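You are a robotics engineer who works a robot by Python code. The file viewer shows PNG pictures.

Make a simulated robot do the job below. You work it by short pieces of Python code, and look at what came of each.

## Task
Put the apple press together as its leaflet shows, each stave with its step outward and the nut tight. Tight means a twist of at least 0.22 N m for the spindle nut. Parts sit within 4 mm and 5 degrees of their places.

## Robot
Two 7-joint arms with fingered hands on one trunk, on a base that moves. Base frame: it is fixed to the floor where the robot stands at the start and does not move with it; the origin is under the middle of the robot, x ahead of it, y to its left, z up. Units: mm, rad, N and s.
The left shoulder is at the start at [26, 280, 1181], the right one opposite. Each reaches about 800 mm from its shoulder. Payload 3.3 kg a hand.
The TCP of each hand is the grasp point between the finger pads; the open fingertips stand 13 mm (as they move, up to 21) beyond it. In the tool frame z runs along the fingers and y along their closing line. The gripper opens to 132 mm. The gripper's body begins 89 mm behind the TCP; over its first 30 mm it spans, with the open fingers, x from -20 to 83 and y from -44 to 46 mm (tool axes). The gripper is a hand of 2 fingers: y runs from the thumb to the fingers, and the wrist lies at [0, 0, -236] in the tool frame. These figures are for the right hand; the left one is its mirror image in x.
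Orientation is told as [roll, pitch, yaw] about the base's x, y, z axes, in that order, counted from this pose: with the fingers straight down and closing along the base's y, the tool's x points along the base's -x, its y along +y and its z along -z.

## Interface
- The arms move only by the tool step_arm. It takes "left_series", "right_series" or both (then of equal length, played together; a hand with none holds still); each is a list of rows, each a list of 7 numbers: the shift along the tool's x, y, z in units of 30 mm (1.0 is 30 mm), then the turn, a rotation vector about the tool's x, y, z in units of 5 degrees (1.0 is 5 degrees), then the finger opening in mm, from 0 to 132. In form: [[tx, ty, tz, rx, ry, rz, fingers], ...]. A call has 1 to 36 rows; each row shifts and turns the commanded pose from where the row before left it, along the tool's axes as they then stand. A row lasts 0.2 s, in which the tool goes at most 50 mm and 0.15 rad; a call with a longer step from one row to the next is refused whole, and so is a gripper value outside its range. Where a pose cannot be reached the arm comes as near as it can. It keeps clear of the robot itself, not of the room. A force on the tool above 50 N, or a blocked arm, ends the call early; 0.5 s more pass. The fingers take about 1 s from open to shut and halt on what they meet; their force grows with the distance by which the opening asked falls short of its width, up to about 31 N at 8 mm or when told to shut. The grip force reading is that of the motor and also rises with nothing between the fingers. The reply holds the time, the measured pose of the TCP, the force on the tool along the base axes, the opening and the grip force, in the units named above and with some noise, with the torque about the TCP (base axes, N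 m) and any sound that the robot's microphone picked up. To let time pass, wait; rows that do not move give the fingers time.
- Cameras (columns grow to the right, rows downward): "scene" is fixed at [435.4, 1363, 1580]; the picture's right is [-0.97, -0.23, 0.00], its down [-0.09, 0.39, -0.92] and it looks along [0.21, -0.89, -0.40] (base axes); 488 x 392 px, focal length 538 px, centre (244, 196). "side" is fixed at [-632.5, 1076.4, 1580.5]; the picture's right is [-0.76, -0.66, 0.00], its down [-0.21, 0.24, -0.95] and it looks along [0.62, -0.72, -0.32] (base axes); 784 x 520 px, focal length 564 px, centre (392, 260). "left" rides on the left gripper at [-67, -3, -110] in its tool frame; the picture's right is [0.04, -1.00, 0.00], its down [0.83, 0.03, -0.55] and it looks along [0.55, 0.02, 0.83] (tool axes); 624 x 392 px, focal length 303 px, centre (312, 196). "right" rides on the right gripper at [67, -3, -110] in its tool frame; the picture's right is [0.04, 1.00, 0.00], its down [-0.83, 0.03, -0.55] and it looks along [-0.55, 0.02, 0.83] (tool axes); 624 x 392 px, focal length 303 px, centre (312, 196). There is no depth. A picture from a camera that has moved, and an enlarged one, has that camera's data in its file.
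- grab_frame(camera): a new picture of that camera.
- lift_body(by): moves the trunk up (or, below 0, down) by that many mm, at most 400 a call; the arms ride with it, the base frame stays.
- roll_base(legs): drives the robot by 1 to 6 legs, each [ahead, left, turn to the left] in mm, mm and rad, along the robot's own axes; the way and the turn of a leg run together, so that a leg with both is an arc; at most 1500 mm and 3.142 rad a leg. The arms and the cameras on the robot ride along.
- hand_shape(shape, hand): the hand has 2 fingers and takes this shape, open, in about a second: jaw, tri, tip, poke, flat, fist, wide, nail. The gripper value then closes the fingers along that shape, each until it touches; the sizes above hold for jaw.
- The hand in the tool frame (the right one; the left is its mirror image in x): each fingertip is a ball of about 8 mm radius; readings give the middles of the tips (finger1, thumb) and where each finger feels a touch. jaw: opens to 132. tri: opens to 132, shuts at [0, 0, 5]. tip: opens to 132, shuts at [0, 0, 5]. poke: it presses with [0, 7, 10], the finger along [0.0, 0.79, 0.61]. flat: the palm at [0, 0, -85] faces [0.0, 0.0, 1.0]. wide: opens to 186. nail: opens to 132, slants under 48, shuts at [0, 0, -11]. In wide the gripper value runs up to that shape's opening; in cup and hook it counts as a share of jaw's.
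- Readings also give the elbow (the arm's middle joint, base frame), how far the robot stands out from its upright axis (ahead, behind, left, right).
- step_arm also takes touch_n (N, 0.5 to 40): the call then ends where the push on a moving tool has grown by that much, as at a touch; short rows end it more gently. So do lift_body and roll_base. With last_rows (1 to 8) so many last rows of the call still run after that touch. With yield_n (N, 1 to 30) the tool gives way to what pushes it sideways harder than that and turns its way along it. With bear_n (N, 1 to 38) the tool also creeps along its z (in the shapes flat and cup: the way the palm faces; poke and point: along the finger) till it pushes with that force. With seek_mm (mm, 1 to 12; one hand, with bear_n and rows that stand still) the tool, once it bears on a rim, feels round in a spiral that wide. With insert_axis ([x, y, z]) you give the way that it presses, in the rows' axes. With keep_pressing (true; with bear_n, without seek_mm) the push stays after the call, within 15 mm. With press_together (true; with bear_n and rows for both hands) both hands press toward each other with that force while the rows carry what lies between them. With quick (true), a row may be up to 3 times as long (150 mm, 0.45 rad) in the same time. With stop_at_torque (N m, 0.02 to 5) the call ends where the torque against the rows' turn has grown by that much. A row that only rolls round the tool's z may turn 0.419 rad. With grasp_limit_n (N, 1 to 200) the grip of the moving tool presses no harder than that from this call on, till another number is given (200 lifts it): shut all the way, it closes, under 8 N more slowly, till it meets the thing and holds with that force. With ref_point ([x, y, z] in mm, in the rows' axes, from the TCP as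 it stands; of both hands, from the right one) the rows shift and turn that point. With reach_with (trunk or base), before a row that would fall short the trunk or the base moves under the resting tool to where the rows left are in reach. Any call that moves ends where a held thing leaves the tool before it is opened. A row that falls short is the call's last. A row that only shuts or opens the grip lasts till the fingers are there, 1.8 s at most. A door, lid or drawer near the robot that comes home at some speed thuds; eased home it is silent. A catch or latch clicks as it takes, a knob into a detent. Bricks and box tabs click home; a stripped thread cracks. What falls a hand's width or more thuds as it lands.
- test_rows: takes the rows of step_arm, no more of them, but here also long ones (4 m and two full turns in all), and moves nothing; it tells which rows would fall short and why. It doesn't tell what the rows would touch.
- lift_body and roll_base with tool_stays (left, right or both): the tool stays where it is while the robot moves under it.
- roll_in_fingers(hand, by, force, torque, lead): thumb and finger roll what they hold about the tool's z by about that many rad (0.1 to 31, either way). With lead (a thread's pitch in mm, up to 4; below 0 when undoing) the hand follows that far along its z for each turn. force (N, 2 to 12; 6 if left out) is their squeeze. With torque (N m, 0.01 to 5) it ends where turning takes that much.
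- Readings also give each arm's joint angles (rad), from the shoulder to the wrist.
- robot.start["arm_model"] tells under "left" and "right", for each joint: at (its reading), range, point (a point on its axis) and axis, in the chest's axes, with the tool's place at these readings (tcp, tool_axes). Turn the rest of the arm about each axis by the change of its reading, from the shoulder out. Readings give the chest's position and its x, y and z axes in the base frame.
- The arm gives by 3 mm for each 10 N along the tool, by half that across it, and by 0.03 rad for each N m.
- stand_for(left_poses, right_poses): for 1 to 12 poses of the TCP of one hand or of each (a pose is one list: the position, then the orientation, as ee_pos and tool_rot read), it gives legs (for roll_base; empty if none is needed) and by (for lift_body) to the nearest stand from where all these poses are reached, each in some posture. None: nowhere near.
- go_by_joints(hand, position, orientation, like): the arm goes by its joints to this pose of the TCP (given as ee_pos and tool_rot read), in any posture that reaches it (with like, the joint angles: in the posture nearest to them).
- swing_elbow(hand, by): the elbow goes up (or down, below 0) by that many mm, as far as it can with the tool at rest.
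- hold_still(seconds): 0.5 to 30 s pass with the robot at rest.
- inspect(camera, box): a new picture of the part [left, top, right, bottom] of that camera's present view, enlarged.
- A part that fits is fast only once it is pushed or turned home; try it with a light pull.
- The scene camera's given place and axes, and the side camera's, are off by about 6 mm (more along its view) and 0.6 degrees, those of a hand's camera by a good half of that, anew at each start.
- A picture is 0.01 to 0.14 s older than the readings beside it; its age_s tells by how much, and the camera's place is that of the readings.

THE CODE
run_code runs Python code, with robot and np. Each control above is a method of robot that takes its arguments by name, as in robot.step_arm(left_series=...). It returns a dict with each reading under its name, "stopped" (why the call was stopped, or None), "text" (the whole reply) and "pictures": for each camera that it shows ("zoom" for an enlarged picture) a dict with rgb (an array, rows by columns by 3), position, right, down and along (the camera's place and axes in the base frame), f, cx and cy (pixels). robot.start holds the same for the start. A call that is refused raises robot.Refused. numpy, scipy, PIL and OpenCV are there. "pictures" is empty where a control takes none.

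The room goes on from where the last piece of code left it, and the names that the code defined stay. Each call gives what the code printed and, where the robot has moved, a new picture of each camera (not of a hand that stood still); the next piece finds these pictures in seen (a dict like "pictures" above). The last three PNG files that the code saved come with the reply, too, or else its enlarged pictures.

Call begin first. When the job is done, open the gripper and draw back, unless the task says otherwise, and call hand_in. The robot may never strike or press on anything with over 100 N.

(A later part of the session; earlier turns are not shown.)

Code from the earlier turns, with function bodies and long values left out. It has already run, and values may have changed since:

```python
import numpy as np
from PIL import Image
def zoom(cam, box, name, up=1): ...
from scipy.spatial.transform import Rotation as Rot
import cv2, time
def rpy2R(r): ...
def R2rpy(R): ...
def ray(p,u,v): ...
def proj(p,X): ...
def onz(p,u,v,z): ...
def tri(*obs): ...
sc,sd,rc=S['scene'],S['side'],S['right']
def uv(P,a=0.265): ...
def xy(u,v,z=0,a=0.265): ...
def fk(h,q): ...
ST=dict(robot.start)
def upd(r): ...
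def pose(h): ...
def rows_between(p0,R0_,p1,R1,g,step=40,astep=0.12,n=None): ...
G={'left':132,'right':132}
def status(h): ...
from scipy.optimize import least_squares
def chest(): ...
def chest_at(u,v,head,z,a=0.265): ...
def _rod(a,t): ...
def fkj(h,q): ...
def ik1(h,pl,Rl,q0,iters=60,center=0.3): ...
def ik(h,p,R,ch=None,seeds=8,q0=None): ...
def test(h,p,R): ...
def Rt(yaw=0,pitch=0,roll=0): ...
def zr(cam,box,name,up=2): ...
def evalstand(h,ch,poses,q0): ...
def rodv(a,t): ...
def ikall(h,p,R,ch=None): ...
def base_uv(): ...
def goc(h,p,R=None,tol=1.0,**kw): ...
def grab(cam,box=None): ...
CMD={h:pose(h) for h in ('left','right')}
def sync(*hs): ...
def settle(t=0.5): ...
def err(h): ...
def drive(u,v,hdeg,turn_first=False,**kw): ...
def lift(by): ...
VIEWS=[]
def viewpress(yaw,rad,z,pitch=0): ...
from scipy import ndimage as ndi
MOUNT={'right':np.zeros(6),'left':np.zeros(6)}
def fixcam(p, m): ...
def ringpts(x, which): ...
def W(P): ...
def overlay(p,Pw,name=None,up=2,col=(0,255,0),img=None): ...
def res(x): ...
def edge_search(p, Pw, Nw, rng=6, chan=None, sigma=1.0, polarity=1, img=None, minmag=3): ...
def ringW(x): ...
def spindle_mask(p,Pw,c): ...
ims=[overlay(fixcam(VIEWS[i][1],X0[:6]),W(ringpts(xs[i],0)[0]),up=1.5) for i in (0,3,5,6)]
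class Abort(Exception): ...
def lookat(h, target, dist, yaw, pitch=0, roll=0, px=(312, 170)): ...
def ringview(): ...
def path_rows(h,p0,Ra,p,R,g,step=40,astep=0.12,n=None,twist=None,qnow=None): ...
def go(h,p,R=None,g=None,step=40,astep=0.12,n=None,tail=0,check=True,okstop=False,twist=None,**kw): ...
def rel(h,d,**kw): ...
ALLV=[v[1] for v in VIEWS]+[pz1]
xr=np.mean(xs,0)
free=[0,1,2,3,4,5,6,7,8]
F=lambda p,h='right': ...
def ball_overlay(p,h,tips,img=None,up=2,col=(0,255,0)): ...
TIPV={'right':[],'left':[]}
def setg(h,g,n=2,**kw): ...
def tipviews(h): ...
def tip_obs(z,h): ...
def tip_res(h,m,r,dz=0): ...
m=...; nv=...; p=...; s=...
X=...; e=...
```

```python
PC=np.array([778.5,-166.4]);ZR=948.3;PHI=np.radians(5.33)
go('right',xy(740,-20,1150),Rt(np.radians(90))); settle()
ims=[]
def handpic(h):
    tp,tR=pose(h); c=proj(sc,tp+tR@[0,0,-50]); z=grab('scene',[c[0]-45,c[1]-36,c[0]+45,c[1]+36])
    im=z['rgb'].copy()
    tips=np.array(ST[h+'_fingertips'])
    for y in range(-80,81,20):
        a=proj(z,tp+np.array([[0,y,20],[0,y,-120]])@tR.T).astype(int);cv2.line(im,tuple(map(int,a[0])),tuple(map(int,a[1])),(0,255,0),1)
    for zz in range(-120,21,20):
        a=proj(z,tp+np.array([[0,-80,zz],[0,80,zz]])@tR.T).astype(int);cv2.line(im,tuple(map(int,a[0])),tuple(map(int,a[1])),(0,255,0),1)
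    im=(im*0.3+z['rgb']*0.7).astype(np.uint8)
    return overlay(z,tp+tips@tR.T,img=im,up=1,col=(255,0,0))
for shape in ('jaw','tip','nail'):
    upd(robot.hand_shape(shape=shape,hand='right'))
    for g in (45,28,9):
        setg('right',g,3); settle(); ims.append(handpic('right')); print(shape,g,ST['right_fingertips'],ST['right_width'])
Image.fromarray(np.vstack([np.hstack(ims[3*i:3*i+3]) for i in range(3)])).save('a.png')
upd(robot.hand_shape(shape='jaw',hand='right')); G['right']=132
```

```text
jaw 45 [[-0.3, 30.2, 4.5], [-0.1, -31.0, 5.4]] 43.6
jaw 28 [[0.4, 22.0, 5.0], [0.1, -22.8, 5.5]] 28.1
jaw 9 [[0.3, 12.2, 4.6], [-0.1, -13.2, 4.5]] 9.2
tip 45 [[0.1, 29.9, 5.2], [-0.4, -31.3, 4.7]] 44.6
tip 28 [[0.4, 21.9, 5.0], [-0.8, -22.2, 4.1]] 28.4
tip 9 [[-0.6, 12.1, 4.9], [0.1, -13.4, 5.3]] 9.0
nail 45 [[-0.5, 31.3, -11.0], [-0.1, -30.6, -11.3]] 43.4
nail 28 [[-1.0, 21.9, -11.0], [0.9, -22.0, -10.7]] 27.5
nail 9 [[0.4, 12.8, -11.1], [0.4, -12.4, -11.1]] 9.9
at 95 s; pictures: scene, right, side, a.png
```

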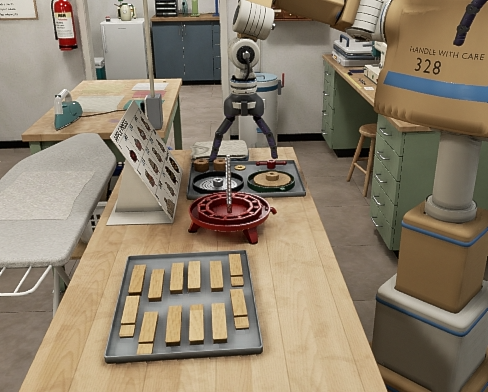

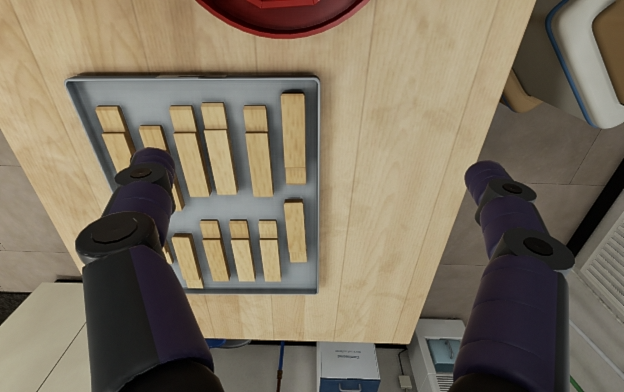

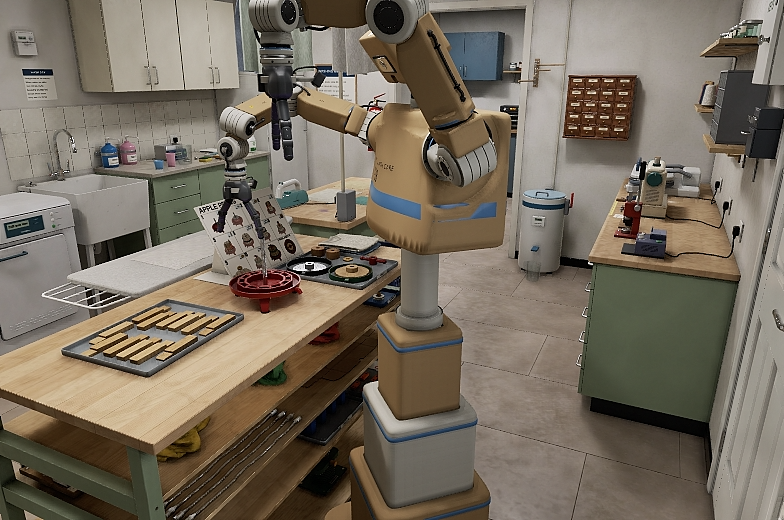

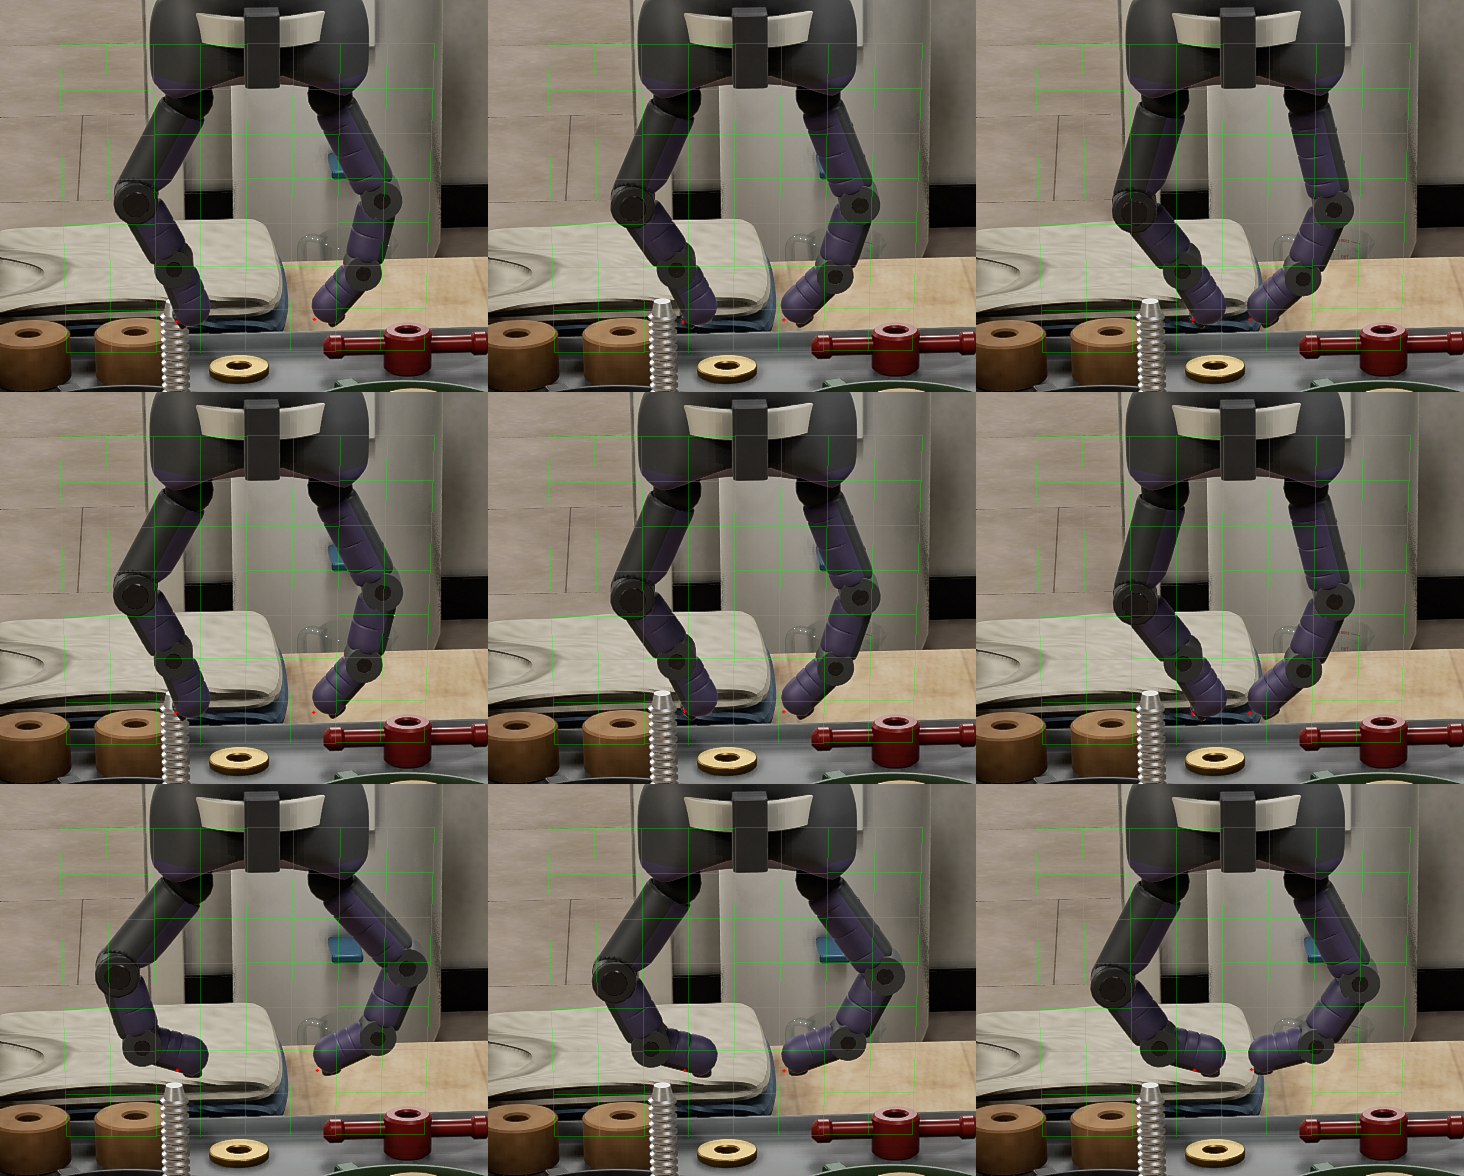

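```python
SV=[]
def view(h,target,dist,yaw,pitch=0,half=120,zmin=1000,px=(312,170),roll=0):
    p,R=lookat(h,target,dist,yaw,pitch,roll,px=px); assert p[2]>zmin,p
    go(h,p,R); settle(0.8); f=grab(h); c=proj(F(f,h),target); s=half*303/dist
    z=grab(h,[max(0,c[0]-s),max(0,c[1]-s*0.63),min(624,c[0]+s),min(392,c[1]+s*0.63)])
    return F(f,h),F(z,h)
SV.append(view('right',xy(810,85,895),280,60,10,half=110))
Image.fromarray(cv2.resize(SV[-1][1]['rgb'],None,fx=2,fy=2,interpolation=cv2.INTER_CUBIC)).save('a.png')
SV.append(view('right',xy(810,85,895),280,0,10,half=110))
Image.fromarray(cv2.resize(SV[-1][1]['rgb'],None,fx=2,fy=2,interpolation=cv2.INTER_CUBIC)).save('b.png')
status('right')
```

```text
Traceback (most recent call last):
  File "code27", line 8, in <module>
    SV.append(view('right',xy(810,85,895),280,60,10,half=110))
              ~~~~^^^^^^^^^^^^^^^^^^^^^^^^^^^^^^^^^^^^^^^^^^^
  File "code27", line 5, in view
    go(h,p,R); settle(0.8); f=grab(h); c=proj(F(f,h),target); s=half*303/dist
    ~~^^^^^^^
  File "code21", line 28, in go
    if 'every row is in reach' not in t: raise Abort(t)
                                         ^^^^^^^^^^^^^^
Abort: right hand would fall short: row 5 (row 5: joint 3 at its end (1 is at the shoulder); short by 24.0 mm and 0.087 rad; another posture of the arm reaches the last pose; with reach_with the robot looks for a place from which the rows are in reach)
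right fingertips at the last pose, as now bent (base frame): [[680.0, 268.0, 1035.0], [823.0, 231.0, 1036.0]]
at 95 s; pictures: scene, side
```

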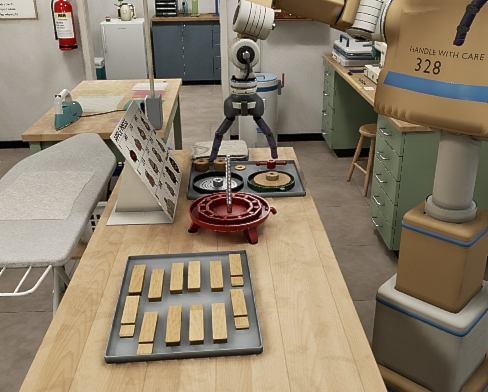

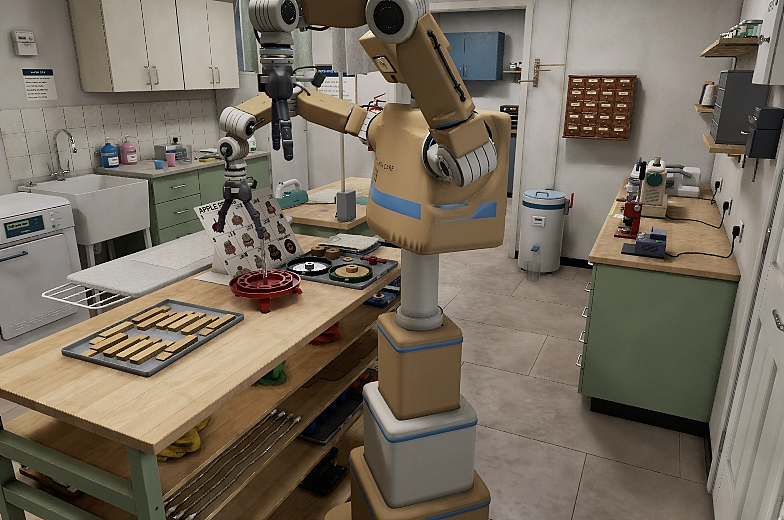

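```python
status('right')
q,m,el=ikall('right',*pose('right'));print(q[:1],m[:1])
go('right',xy(760,-110,1190),Rt(np.radians(45)))
status('right')
drive(195,-290,45)
status('right')
```

```text
right pos [ 720.1  171.7 1149.6] rot [-0.006, 0.003, 1.835] F [-0.5, 0.0, 0.2] M [0.0, 0.0, 0.02] w 123.6 gf 0.0 q [ 2.01  0.68 -2.22  1.63 -1.19  0.31  0.12]
[[ 2.03  0.65 -2.27  1.62 -1.15  0.33  0.12]] [0.29]
right pos [ 761.9   90.8 1190.9] rot [-0.005, 0.003, 1.047] F [1.5, -0.8, -0.7] M [0.04, -0.03, 0.01] w 131.9 gf 0.1 q [ 2.21  0.94 -2.26  1.76 -1.36  0.32  0.72]
base [ 192.13 -290.46   44.98]
right pos [ 817.6 -118.3 1192.4] rot [-0.003, 0.005, 1.052] F [-0.1, 0.3, 0.0] M [0.01, 0.05, -0.01] w 131.9 gf 0.0 q [ 2.21  0.95 -2.26  1.77 -1.36  0.32  0.72]
at 100 s; pictures: scene, right, left, side
```

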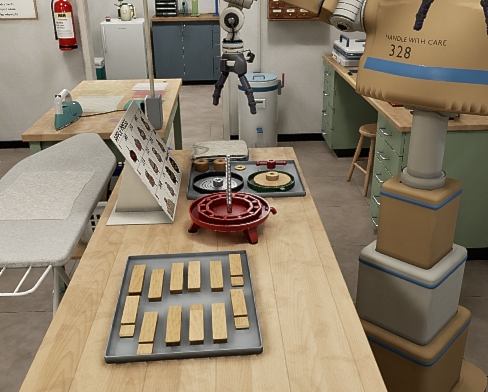

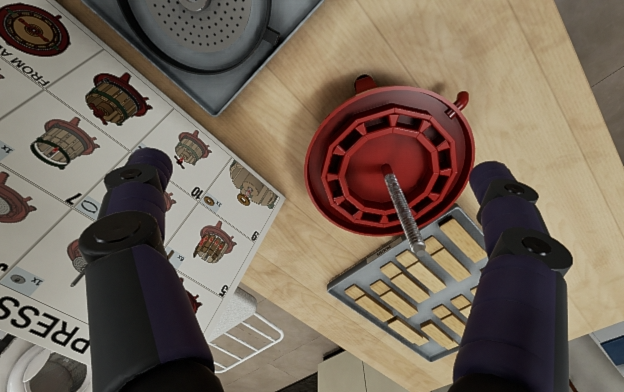

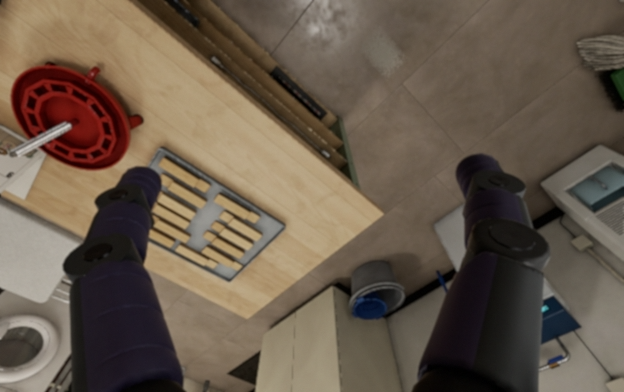

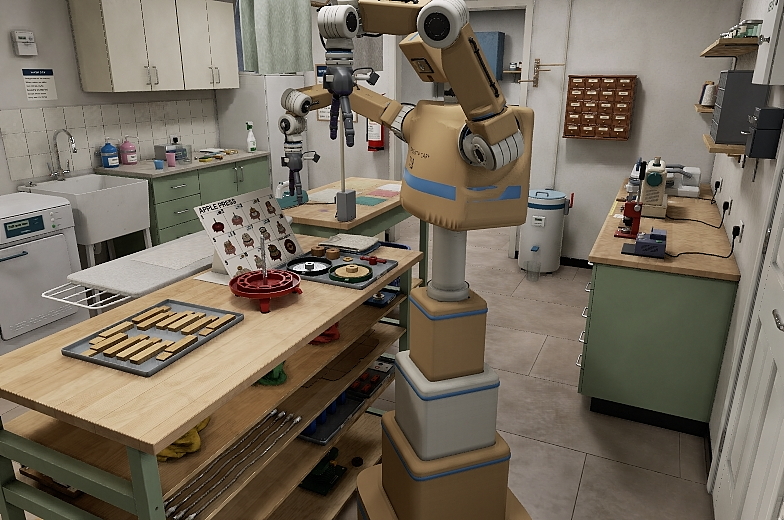

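```python
print('pole',uv(tri((sc,155,122),(sd,346,219))[0]))
def save(p,name,up=2): Image.fromarray(cv2.resize(p['rgb'],None,fx=up,fy=up,interpolation=cv2.INTER_CUBIC)).save(name)
PV=[]
for tgt,dist,yaw,pitch,nm in ((xy(805,-460,905),300,-60,10,'a.png'),(xy(805,-460,905),300,30,5,'b.png'),(xy(720,-600,905),400,-90,15,'c.png')):
    try:
        print(uv(lookat('right',tgt,dist,yaw,pitch)[0]))
        PV.append(view('right',tgt,dist,yaw,pitch,half=150 if nm!='c.png' else 220)); save(PV[-1][1],nm); status('right')
    except Abort as e: print(e)
```

```text
pole [ 1101.26 -1223.45   885.21]
[ 778.61 -418.75 1069.28]
right pos [ 860.1 -201.1 1069.7] rot [0.002, 0.174, -0.784] F [-0.3, 0.5, 0.1] M [0.03, 0.02, 0.01] w 131.9 gf 0.1 q [ 1.85  1.34 -2.18  1.62 -1.14  0.19  2.11]
[ 751.51 -493.46 1064.39]
right pos [ 853.4 -279.  1063.5] rot [0.001, 0.085, 0.792] F [0.1, -0.4, 0.1] M [-0.01, -0.03, -0.01] w 131.9 gf 0.0 q [ 1.89  1.44 -2.19  1.75 -1.33  0.03  0.55]
[ 716.03 -542.03 1170.09]
right pos [ 830.8 -335.2 1168.7] rot [0.0, 0.26, -1.3] F [-0.2, 0.0, 0.4] M [-0.01, -0.01, 0.0] w 131.9 gf 0.1 q [ 1.02  2.04 -1.14  2.03 -1.2   0.35  2.46]
at 113 s; pictures: scene, right, side, a.png, b.png, c.png
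```

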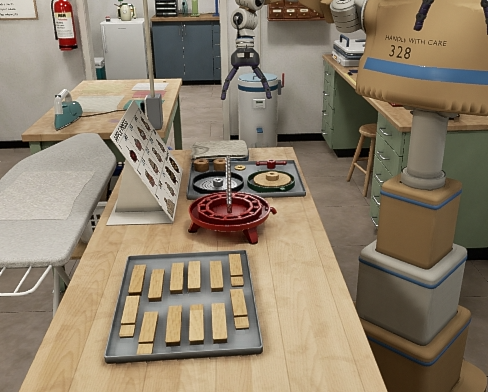

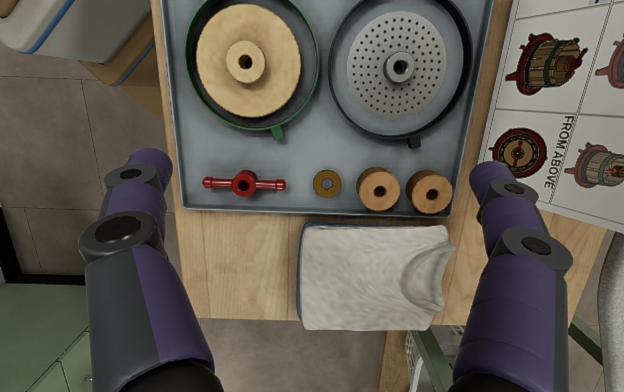

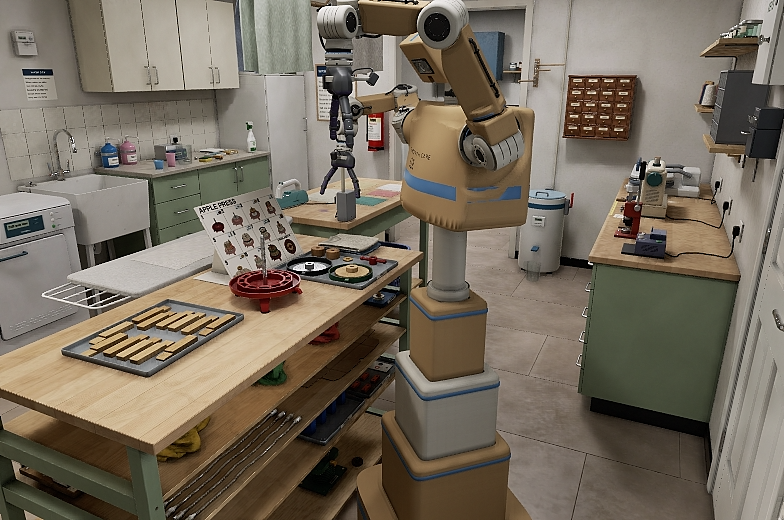

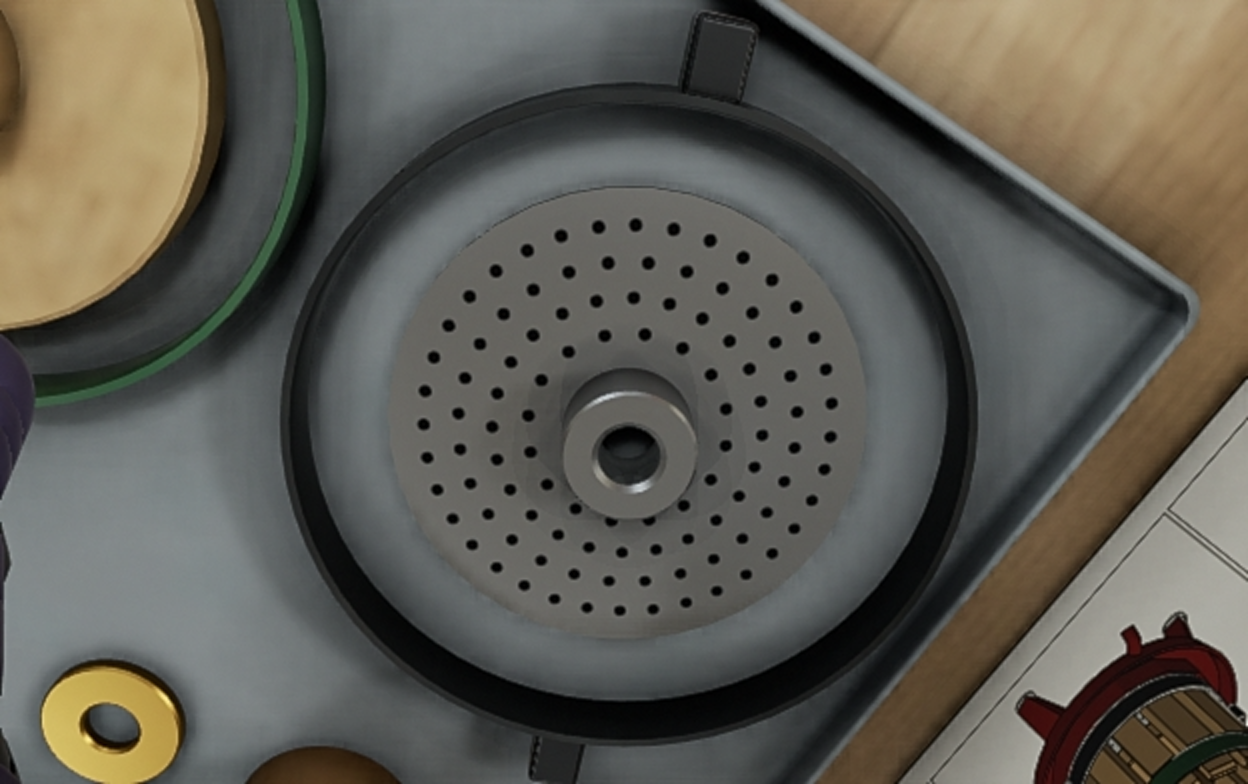

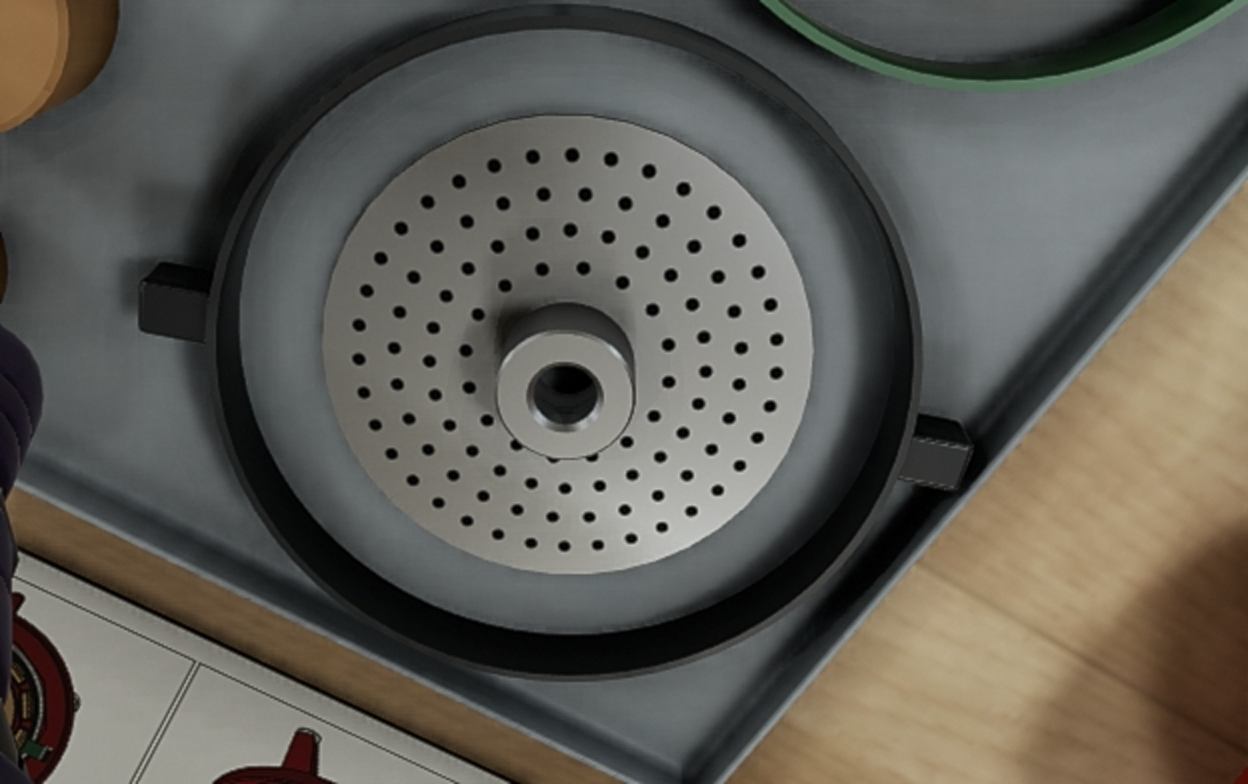

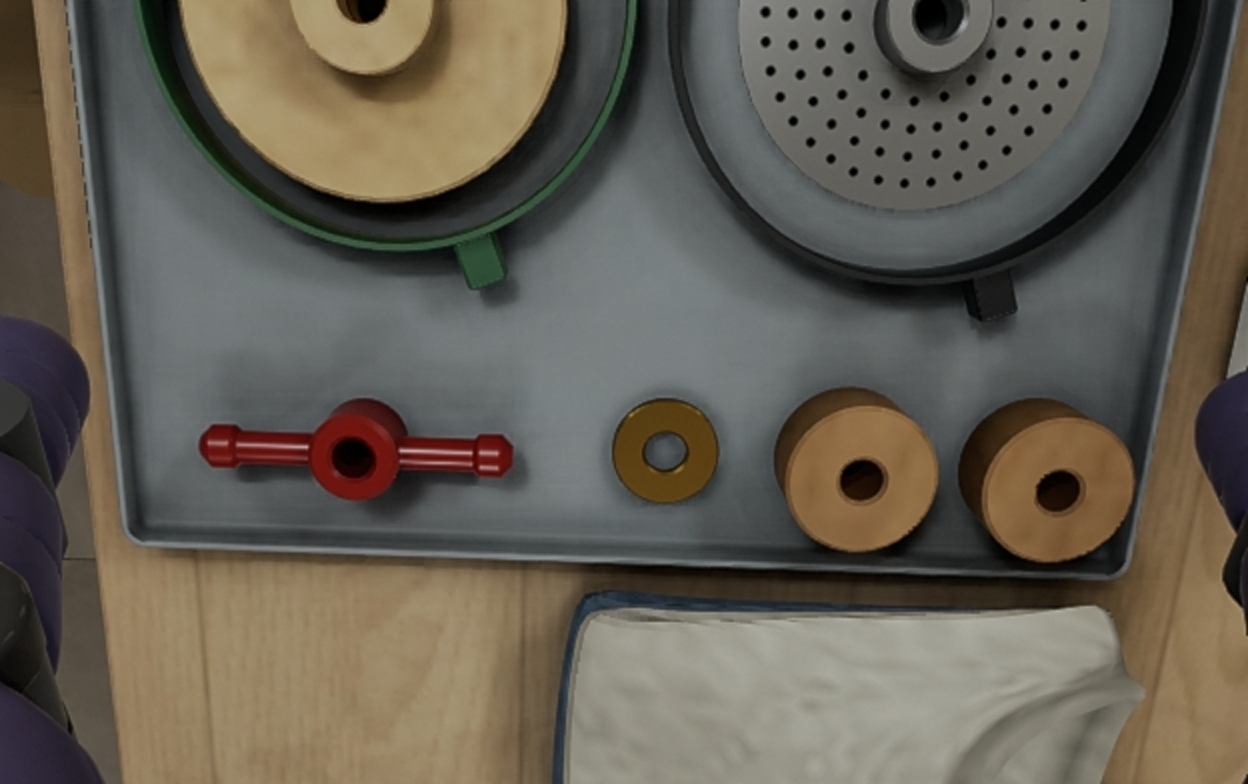

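```python
def gray(p,s=1.0): return ndi.gaussian_filter(p['rgb'].astype(float),(s,s,0))
def circ(c,n=72,a0=0,a1=2*np.pi):
    a=np.linspace(a0,a1,n,endpoint=False); er=np.c_[np.cos(a),np.sin(a),0*a]; et=np.c_[-np.sin(a),np.cos(a),0*a]
    return W(np.array([c[0],c[1],c[2]])+er*c[3]),(W(er),W(et))
def edge_rgb(p,Pw,Nw,rng,sigma=1.0,minmag=1.5):
    I=gray(p,sigma)
    q=proj(p,Pw); t=proj(p,Pw+Nw[1]*0.5)-q; t/=np.linalg.norm(t,axis=1)[:,None]; n=np.c_[-t[:,1],t[:,0]]
    ss=np.arange(-rng,rng+.01,0.25); pts=q[:,None,:]+n[:,None,:]*ss[None,:,None]; g=0
    for ch in range(3):
        acc=0
        for o in (-1,0,1):
            pp=pts+t[:,None,:]*o; acc=acc+ndi.map_coordinates(I[...,ch],[pp[...,1]-0.5,pp[...,0]-0.5],order=1,cval=np.nan)/3
        g=g+np.gradient(acc,0.25,axis=1)**2/3
    fin=np.isfinite(g).all(1); g=np.sqrt(np.nan_to_num(g)); j=g.argmax(1); mag=g[np.arange(len(j)),j]
    return q+n*ss[j][:,None],n,fin&(mag>minmag)&(j>0)&(j<len(ss)-1)
def fitcirc(views,c,free=(0,1,2,3),rngs=(5,3,2),n=72,verbose=True,**kw):
    c=np.array(c,float);free=list(free)
    for rng in rngs:
        Pw,Nw=circ(c,n,**kw);obs=[(p,)+edge_rgb(p,Pw,Nw,rng) for p in views]
        def f(y):
            z=c.copy();z[free]=y;P=circ(z,n,**kw)[0]
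            return np.concatenate([np.einsum('ij,ij->i',proj(p,P)-tq,nn)[ok] for p,tq,nn,ok in obs])
        s=least_squares(f,c[free],loss='cauchy',f_scale=0.6);c[free]=s.x
    if verbose: print('circle',c,len(s.fun),np.median(np.abs(s.fun)).round(2))
    return c
va,vb,vc=[v[1] for v in PV]
X,e=tri((va,629/2,455/2),(vb,565.5/2,395/2),(vc,937/2,15/2));hub=uv(X);print(hub,e)
sh=fitcirc([va,vb],list(hub)+[15.5])
so=fitcirc([va,vb],list(hub)+[8.5],rngs=(3,2))
X,e=tri((va,628/2,403/2),(vb,568/2,335/2));print(uv(X),e)
sdisc=fitcirc([va,vb,vc],[hub[0],hub[1],hub[2]-22,56],rngs=(8,5,3,2))
bh=fitcirc([va,vb,vc],[hub[0],hub[1],hub[2]-6,85],rngs=(8,5,3,2))
ims=[overlay(p,np.vstack([circ(c)[0] for c in (sh,so,sdisc,bh)]),up=1.5) for p in (va,vb)]
Image.fromarray(np.hstack(ims)).save('a.png')
vs=F(VIEWS[10][0]); vf=PV[2][0]
print('washer',tri((va,111/2,724/2),(vc,665/2,451/2)),uv(tri((va,111/2,724/2),(vc,665/2,451/2))[0]))
for nm,a,b in (('wood',(143/2,268/2),(245,62)),('blk1',(84/2,541/2),(380,191)),('blk2',(126/2,617/2),(432,194.5))):
    X,e=tri((vs,*a),(vf,*b));print(nm,uv(X),e)
```

```text
[ 813.18 -472.77  905.72] [0.7, 0.7, 0.0]
circle [ 813.96 -473.16  905.66   16.69] 122 0.52
circle [ 813.36 -473.28  905.18    8.26] 97 0.38
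[ 814.05 -473.19  863.5 ] [0.6, 0.6]
circle [ 813.51 -473.08  887.74   53.92] 66 0.37
circle [ 813.07 -471.18  907.03   84.15] 121 0.64
washer (array([ 873.85, -410.21,  891.37]), [0.0, 0.0]) [ 735.91 -624.76  891.37]
wood [ 632.49 -476.26  920.22] [0.0, 0.0]
blk1 [ 803.6  -624.48  916.06] [0.9, 0.9]
blk2 [ 872.87 -626.4   916.35] [0.7, 0.7]
at 113 s; pictures: a.png
```

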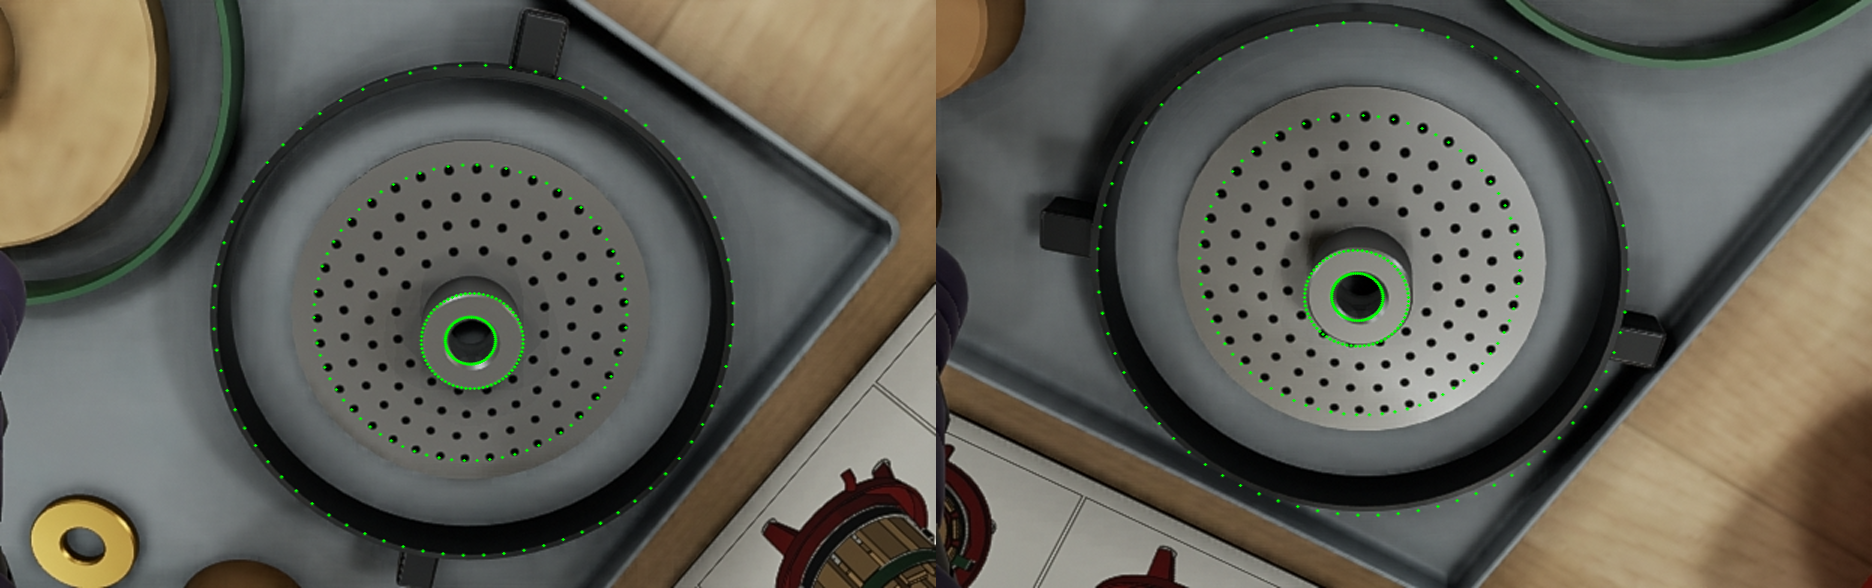

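```python
def tcp_for(tip,R): return np.array(tip)-R[:,2]*5
def marg(h,p,R,ch=None):
    q,m,el=ikall(h,p,R,ch); return (round(m[0],2),q[0]) if len(m) else (None,None)
for yaw in (0,20,45):
    Rg=Rt(np.radians(yaw),np.radians(-32))
    print(yaw,[marg('right',tcp_for(t,Rg),Rg)[0] for t in (xy(813.5,-473,897),xy(813.5,-473,1130),xy(*PC,1130),xy(*PC,960),xy(632,-476,910),xy(632,-476,1130))])
for yaw in (-60,-90,90,135):
    Rg=Rt(np.radians(yaw),np.radians(-32))
    print(yaw,[marg('right',tcp_for(t,Rg),Rg)[0] for t in (xy(813.5,-473,897),xy(813.5,-473,1130),xy(*PC,1130),xy(*PC,960),xy(632,-476,910),xy(632,-476,1130))])
Rg=Rt(np.radians(0),np.radians(-32))
go('right',xy(790,-480,1080),Rt(np.radians(-20),np.radians(-10)))
go('right',tcp_for(xy(813.5,-473.1,950),Rg),Rg,g=56); settle(1); status('right'); print(err('right'))
```

```text
0 [np.float64(0.9), np.float64(0.29), np.float64(0.25), np.float64(0.64), np.float64(0.44), None]
20 [np.float64(0.93), np.float64(0.33), np.float64(0.36), np.float64(0.81), np.float64(0.46), None]
45 [np.float64(1.09), np.float64(0.5), np.float64(0.52), np.float64(0.87), np.float64(0.54), None]
-60 [np.float64(0.55), np.float64(0.24), np.float64(0.18), None, np.float64(0.19), None]
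-90 [np.float64(0.54), np.float64(0.35), None, None, np.float64(0.24), np.float64(0.12)]
90 [np.float64(0.8), np.float64(0.75), np.float64(0.67), np.float64(0.91), np.float64(0.78), np.float64(0.2)]
135 [None, np.float64(0.21), np.float64(0.36), None, np.float64(0.91), np.float64(0.5)]
right pos [ 904.4 -243.6  954.9] rot [-0.001, -0.556, 0.27] F [0.9, -0.6, -0.2] M [0.03, -0.01, 0.0] w 56.0 gf 0.1 q [ 0.54  1.38 -1.38  1.82 -0.39 -0.81  0.83]
(array([-1.82,  1.13,  0.66]), array([-0.08,  0.13,  0.26]))
at 118 s; pictures: scene, right, side
```

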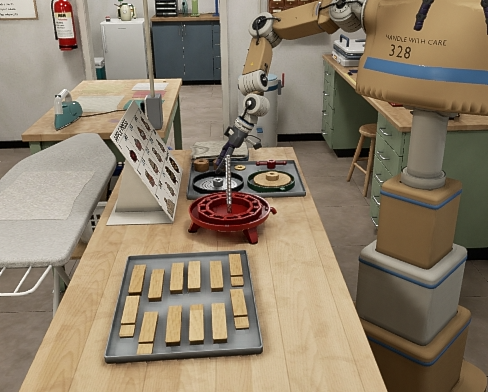

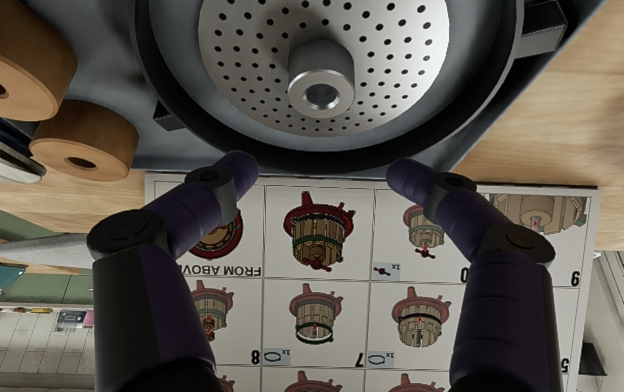

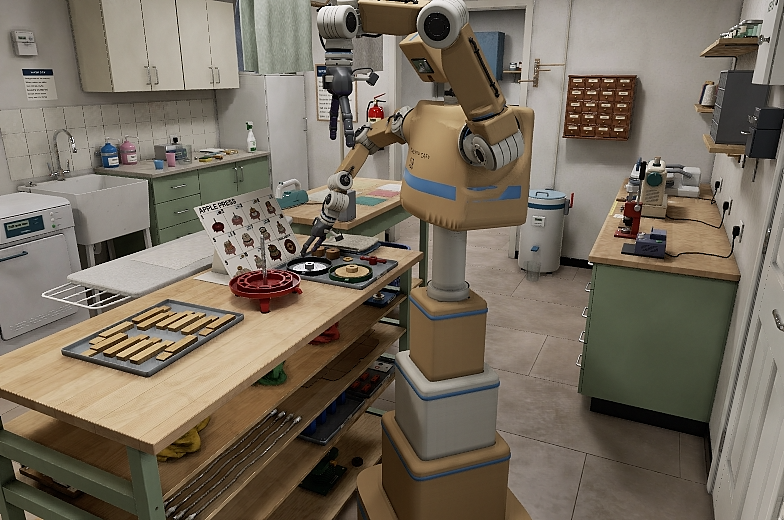

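```python
def meanpose(h,n=3):
    ps=[];Rs=[]
    for i in range(n):
        settle(0.5); p,R=pose(h); ps.append(p);Rs.append(R)
    return np.mean(ps[1:] if n>2 else ps,0),Rot.from_matrix(Rs[1:] if n>2 else Rs).mean().as_matrix()
def fine(h,p,R=None,tol=0.6,it=2,**kw):
    if R is None: R=CMD[h][1]
    p=np.array(p,float)
    go(h,p,R,**kw)
    for i in range(it+1):
        mp,mR=meanpose(h); e=np.linalg.norm(mp-p); ea=np.linalg.norm(Rot.from_matrix(mR.T@R).as_rotvec()); CMD[h]=(mp,mR)
        if (e<tol and ea<0.005) or i==it: break
        go(h,p,R,check=False)
    return uv(mp-p),round(float(np.degrees(ea)),2)
Rg=Rt(np.radians(45),np.radians(-32))
print(fine('right',tcp_for(xy(813.5,-473.1,935),Rg),Rg))
z=F(grab('right',[200,40,440,190])); c=fitcirc([z],[813.5,-473.1,905.3,8.3],free=(0,1,3),rngs=(6,3))
overlay(z,np.vstack([circ([813.5,-473.1,905.3,9.5])[0],circ([813.5,-473.1,905.0,16.5])[0],circ([813.5,-473.1,887.7,62])[0]]),'a.png')
status('right')
```

```text
(array([0.41, 0.74, 1.16]), 0.33)
circle [ 814.03 -472.96  905.3     9.32] 72 0.15
right pos [ 907.9 -245.   940.4] rot [-0.006, -0.561, 1.054] F [-0.2, 0.7, -0.4] M [-0.04, -0.03, 0.02] w 56.0 gf 0.1 q [ 0.41  1.47 -1.49  1.59  0.07 -0.12 -0.02]
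at 126 s; pictures: scene, right, side, a.png
```

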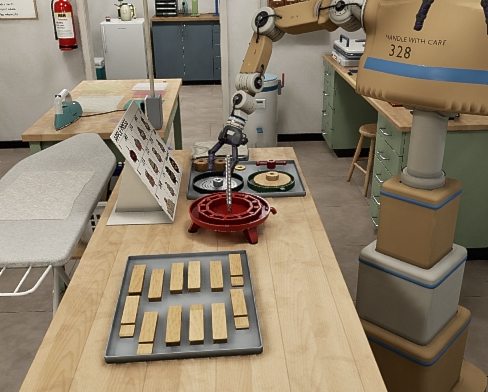

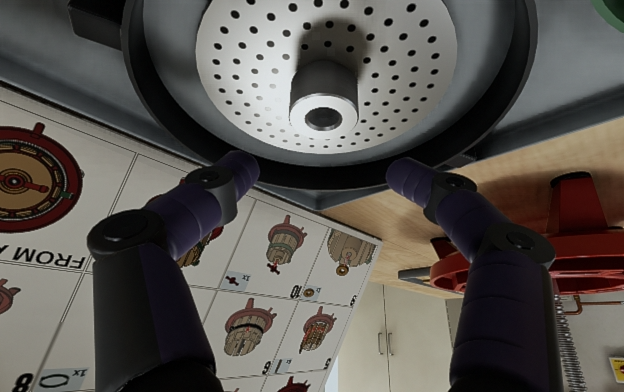

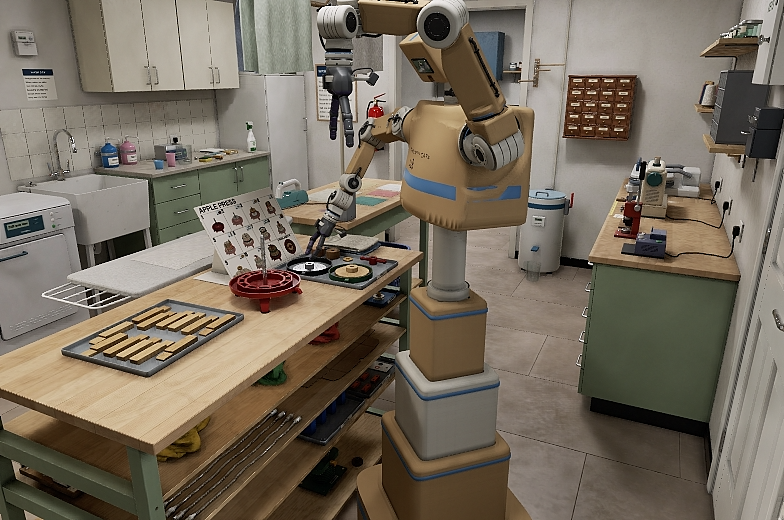

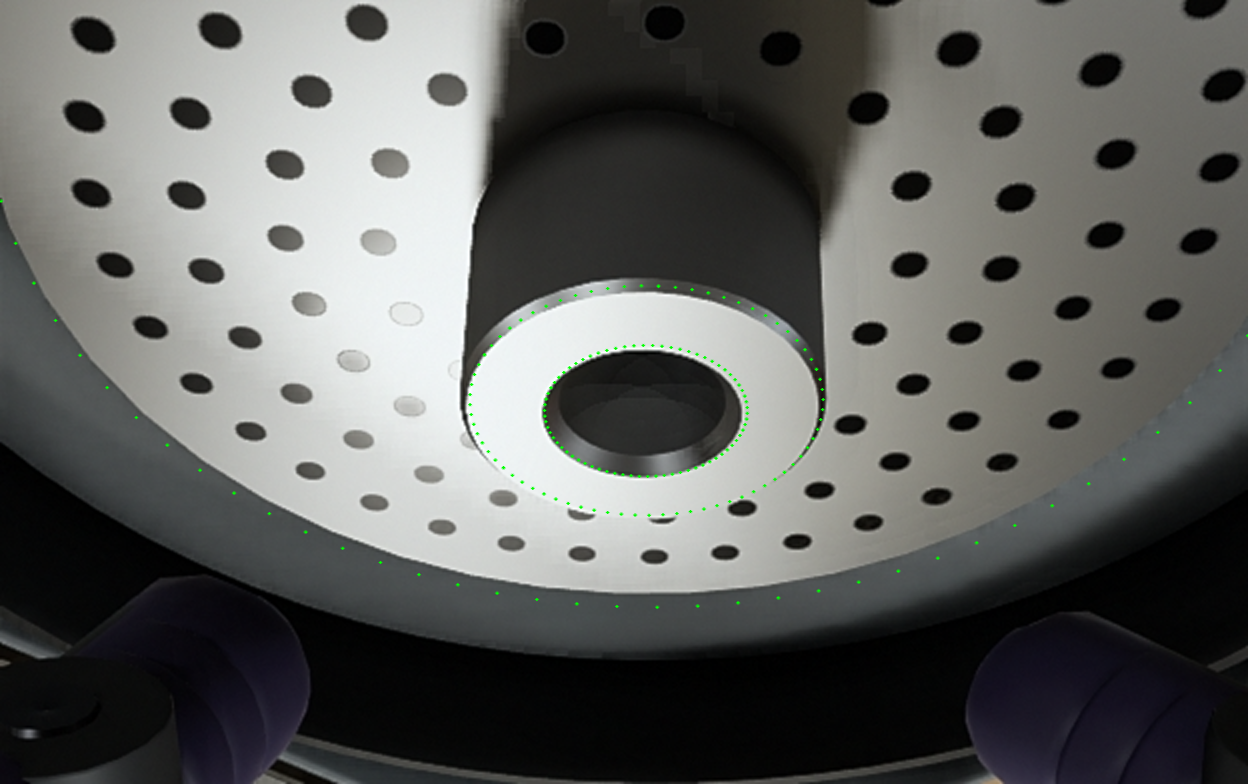

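```python
def tipmid(h):
    p,R=pose(h); return uv(p+R[:,2]*5)
r=go('right',tcp_for(xy(813.7,-473.1,905),Rg),Rg,step=15,g=50); settle(); print(tipmid('right'))
r=go('right',tcp_for(xy(813.7,-473.1,891),Rg),Rg,step=2,touch_n=2); print(tipmid('right')); print(r['text'])
for i in range(3): settle(); print(tipmid('right'),ST['right_contact_force'])
```

```text
[ 812.6  -474.82  904.15]
STOPPED: stopped in row 6 (right hand): the force on the tool changed by as much as was asked; the commanded pose now lies on the row's line, as far along as the tool got
[ 812.7  -474.85  896.45]
time_s: 129.0
left_ee_pos: [289.2, 179.3, 1445.6]
left_tool_rot: [0.0, -0.004, -2.092]
left_contact_force: [0.3, 0.2, 0.6]
left_moment: [0.0, 0.0, 0.01]
left_width: 132.3
left_gripper_force: 0.0
left_shape: jaw
left_fingertips: [[1.0, 73.4, 4.9], [0.4, -74.9, 4.5]]
left_joint angles: [2.712, 0.024, -2.356, 1.311, -1.456, 1.255, 0.852]
left_elbow: [110.7, 44.5, 1686.1]
right_ee_pos: [907.4, -247.7, 900.7]
right_tool_rot: [0.002, -0.553, 1.05]
right_contact_force: [0.4, 0.3, -0.4]
right_moment: [0.05, 0.0, 0.01]
right_width: 50.1
right_gripper_force: 0.1
right_shape: jaw
right_fingertips: [[0.1, 32.4, 5.0], [-0.2, -34.3, 4.7]]
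right_joint angles: [0.374, 1.353, -1.504, 1.424, 0.119, -0.066, -0.026]
right_elbow: [773.2, -457.5, 1345.2]
right joints allow a turn about the tool's z of: [3.142, -3.142]
trunk travel left (down, up): [-710.0, 51.0]
robot x, y, heading: [261.4, -229.7, 1.05]
stands out: [416.0, 301.0, 342.0, 639.0]
chest position: [268.2, -226.2, 1428.3]
chest axes: [[0.4983, 0.867, -0.0028], [-0.867, 0.4983, 0.0022], [0.0033, 0.0013, 1.0]]
stopped in row 6 (right hand): the force on the tool changed by as much as was asked; the commanded pose now lies on the row's line, as far along as the tool got
[ 812.63 -474.72  896.55] [0.1, 0.0, -0.2]
[ 812.56 -474.6   896.55] [-0.1, 0.3, -0.7]
[ 812.63 -474.72  896.55] [0.5, -0.6, -1.4]
at 131 s; pictures: scene, right, side
```

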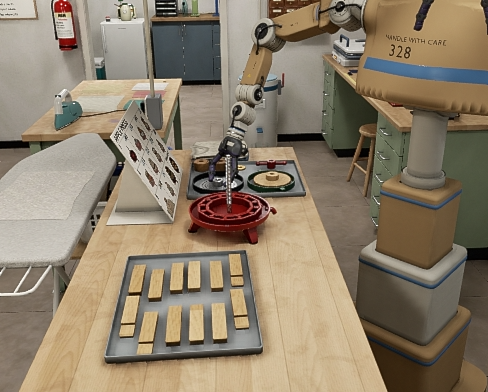

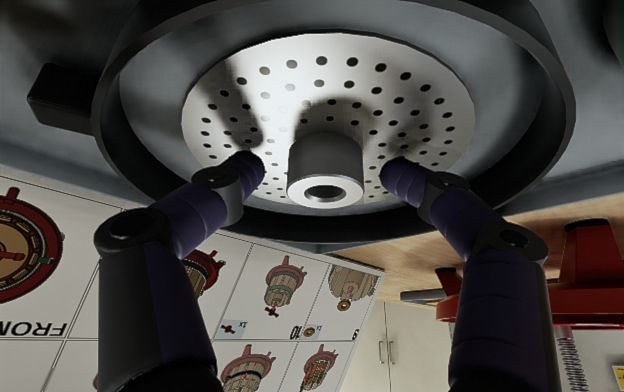

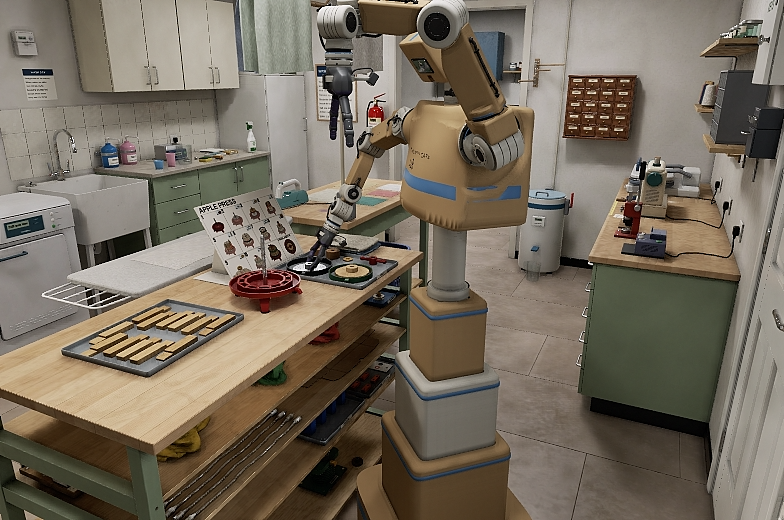

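```python
def nudge(h,d,rv=(0,0,0),n=1,tail=1,**kw):
    # relative shift d (table axes), rotation vector rv (table axes, deg)
    p0,Ra=CMD[h]; return go(h,p0+W(d),Rot.from_rotvec(W(np.radians(rv))).as_matrix()@Ra,n=n,tail=tail,check=False,**kw)
tg=np.array([813.7,-473.1,897.5])
for i in range(4):
    e=tg-tipmid('right'); nudge('right',e); a=tipmid('right'); settle(1); print(e,a-tg,tipmid('right')-tg,ST['right_tool_rot'])
```

```text
[1.07 1.62 0.95] [0.37 0.28 0.45] [0.15 0.23 0.25] [0.003, -0.553, 1.052]
[-0.15 -0.23 -0.25] [0.15 0.23 0.25] [0.15 0.23 0.25] [0.003, -0.553, 1.052]
[-0.15 -0.23 -0.25] [0.15 0.23 0.25] [0.15 0.23 0.25] [0.003, -0.553, 1.052]
[-0.15 -0.23 -0.25] [0.15 0.23 0.25] [0.15 0.23 0.25] [0.003, -0.553, 1.052]
at 137 s; pictures: scene, side
```

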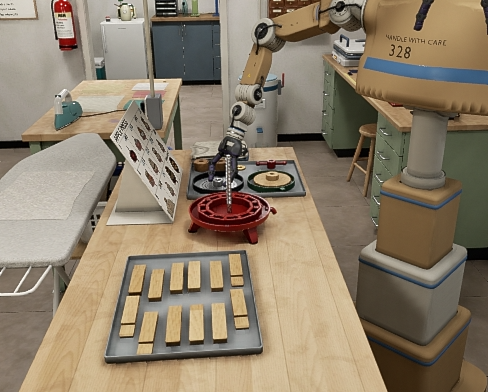

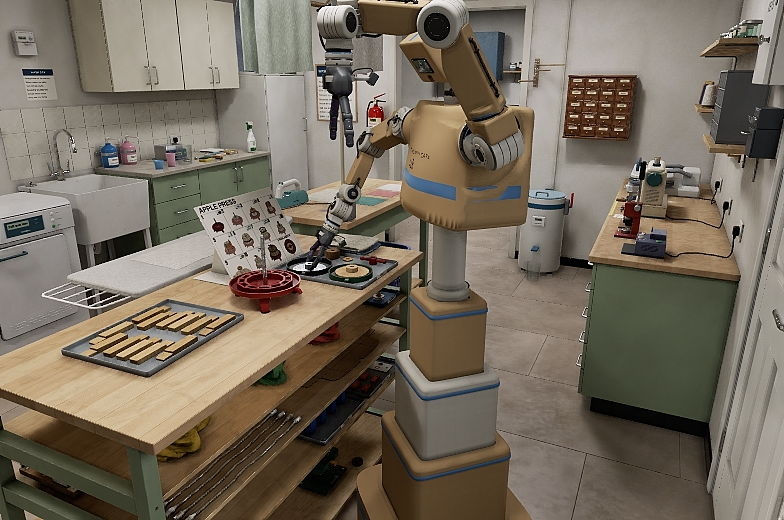

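```python
def blend(h,k=0.5):
    p,R=pose(h); p0,Ra=CMD[h]
    CMD[h]=(p0+k*(p-p0),Rot.from_rotvec(k*Rot.from_matrix(R@Ra.T).as_rotvec()).as_matrix()@Ra)
sync('right')
r=setg('right',0,3,grasp_limit_n=18); status('right'); print([l for l in r['text'].split('\n') if 'right' in l and ('touch' in l or 'finger' in l)])
rel('right',[0,0,40],step=8); settle(1); status('right')
z=F(grab('right',[170,30,470,230])); save(z,'a.png')
```

```text
right pos [ 907.1 -246.3  901.5] rot [0.003, -0.553, 1.052] F [0.2, 0.7, -0.3] M [0.02, 0.01, 0.01] w 29.8 gf 18.3 q [ 0.38  1.35 -1.5   1.42  0.11 -0.07 -0.03]
['right_fingertips: [[-0.2, 22.7, 4.7], [-1.0, -22.4, 4.0]]', 'right_touch: [[0.9, 17.9, 4.7], [0.4, -16.2, 4.3]]']
right pos [ 909.1 -246.6  940.8] rot [0.004, -0.552, 1.05] F [-0.7, -0.3, -1.6] M [0.03, 0.01, -0.01] w 29.8 gf 18.2 q [ 0.41  1.48 -1.47  1.58  0.05 -0.1  -0.02]
at 141 s; pictures: scene, right, side, a.png
```

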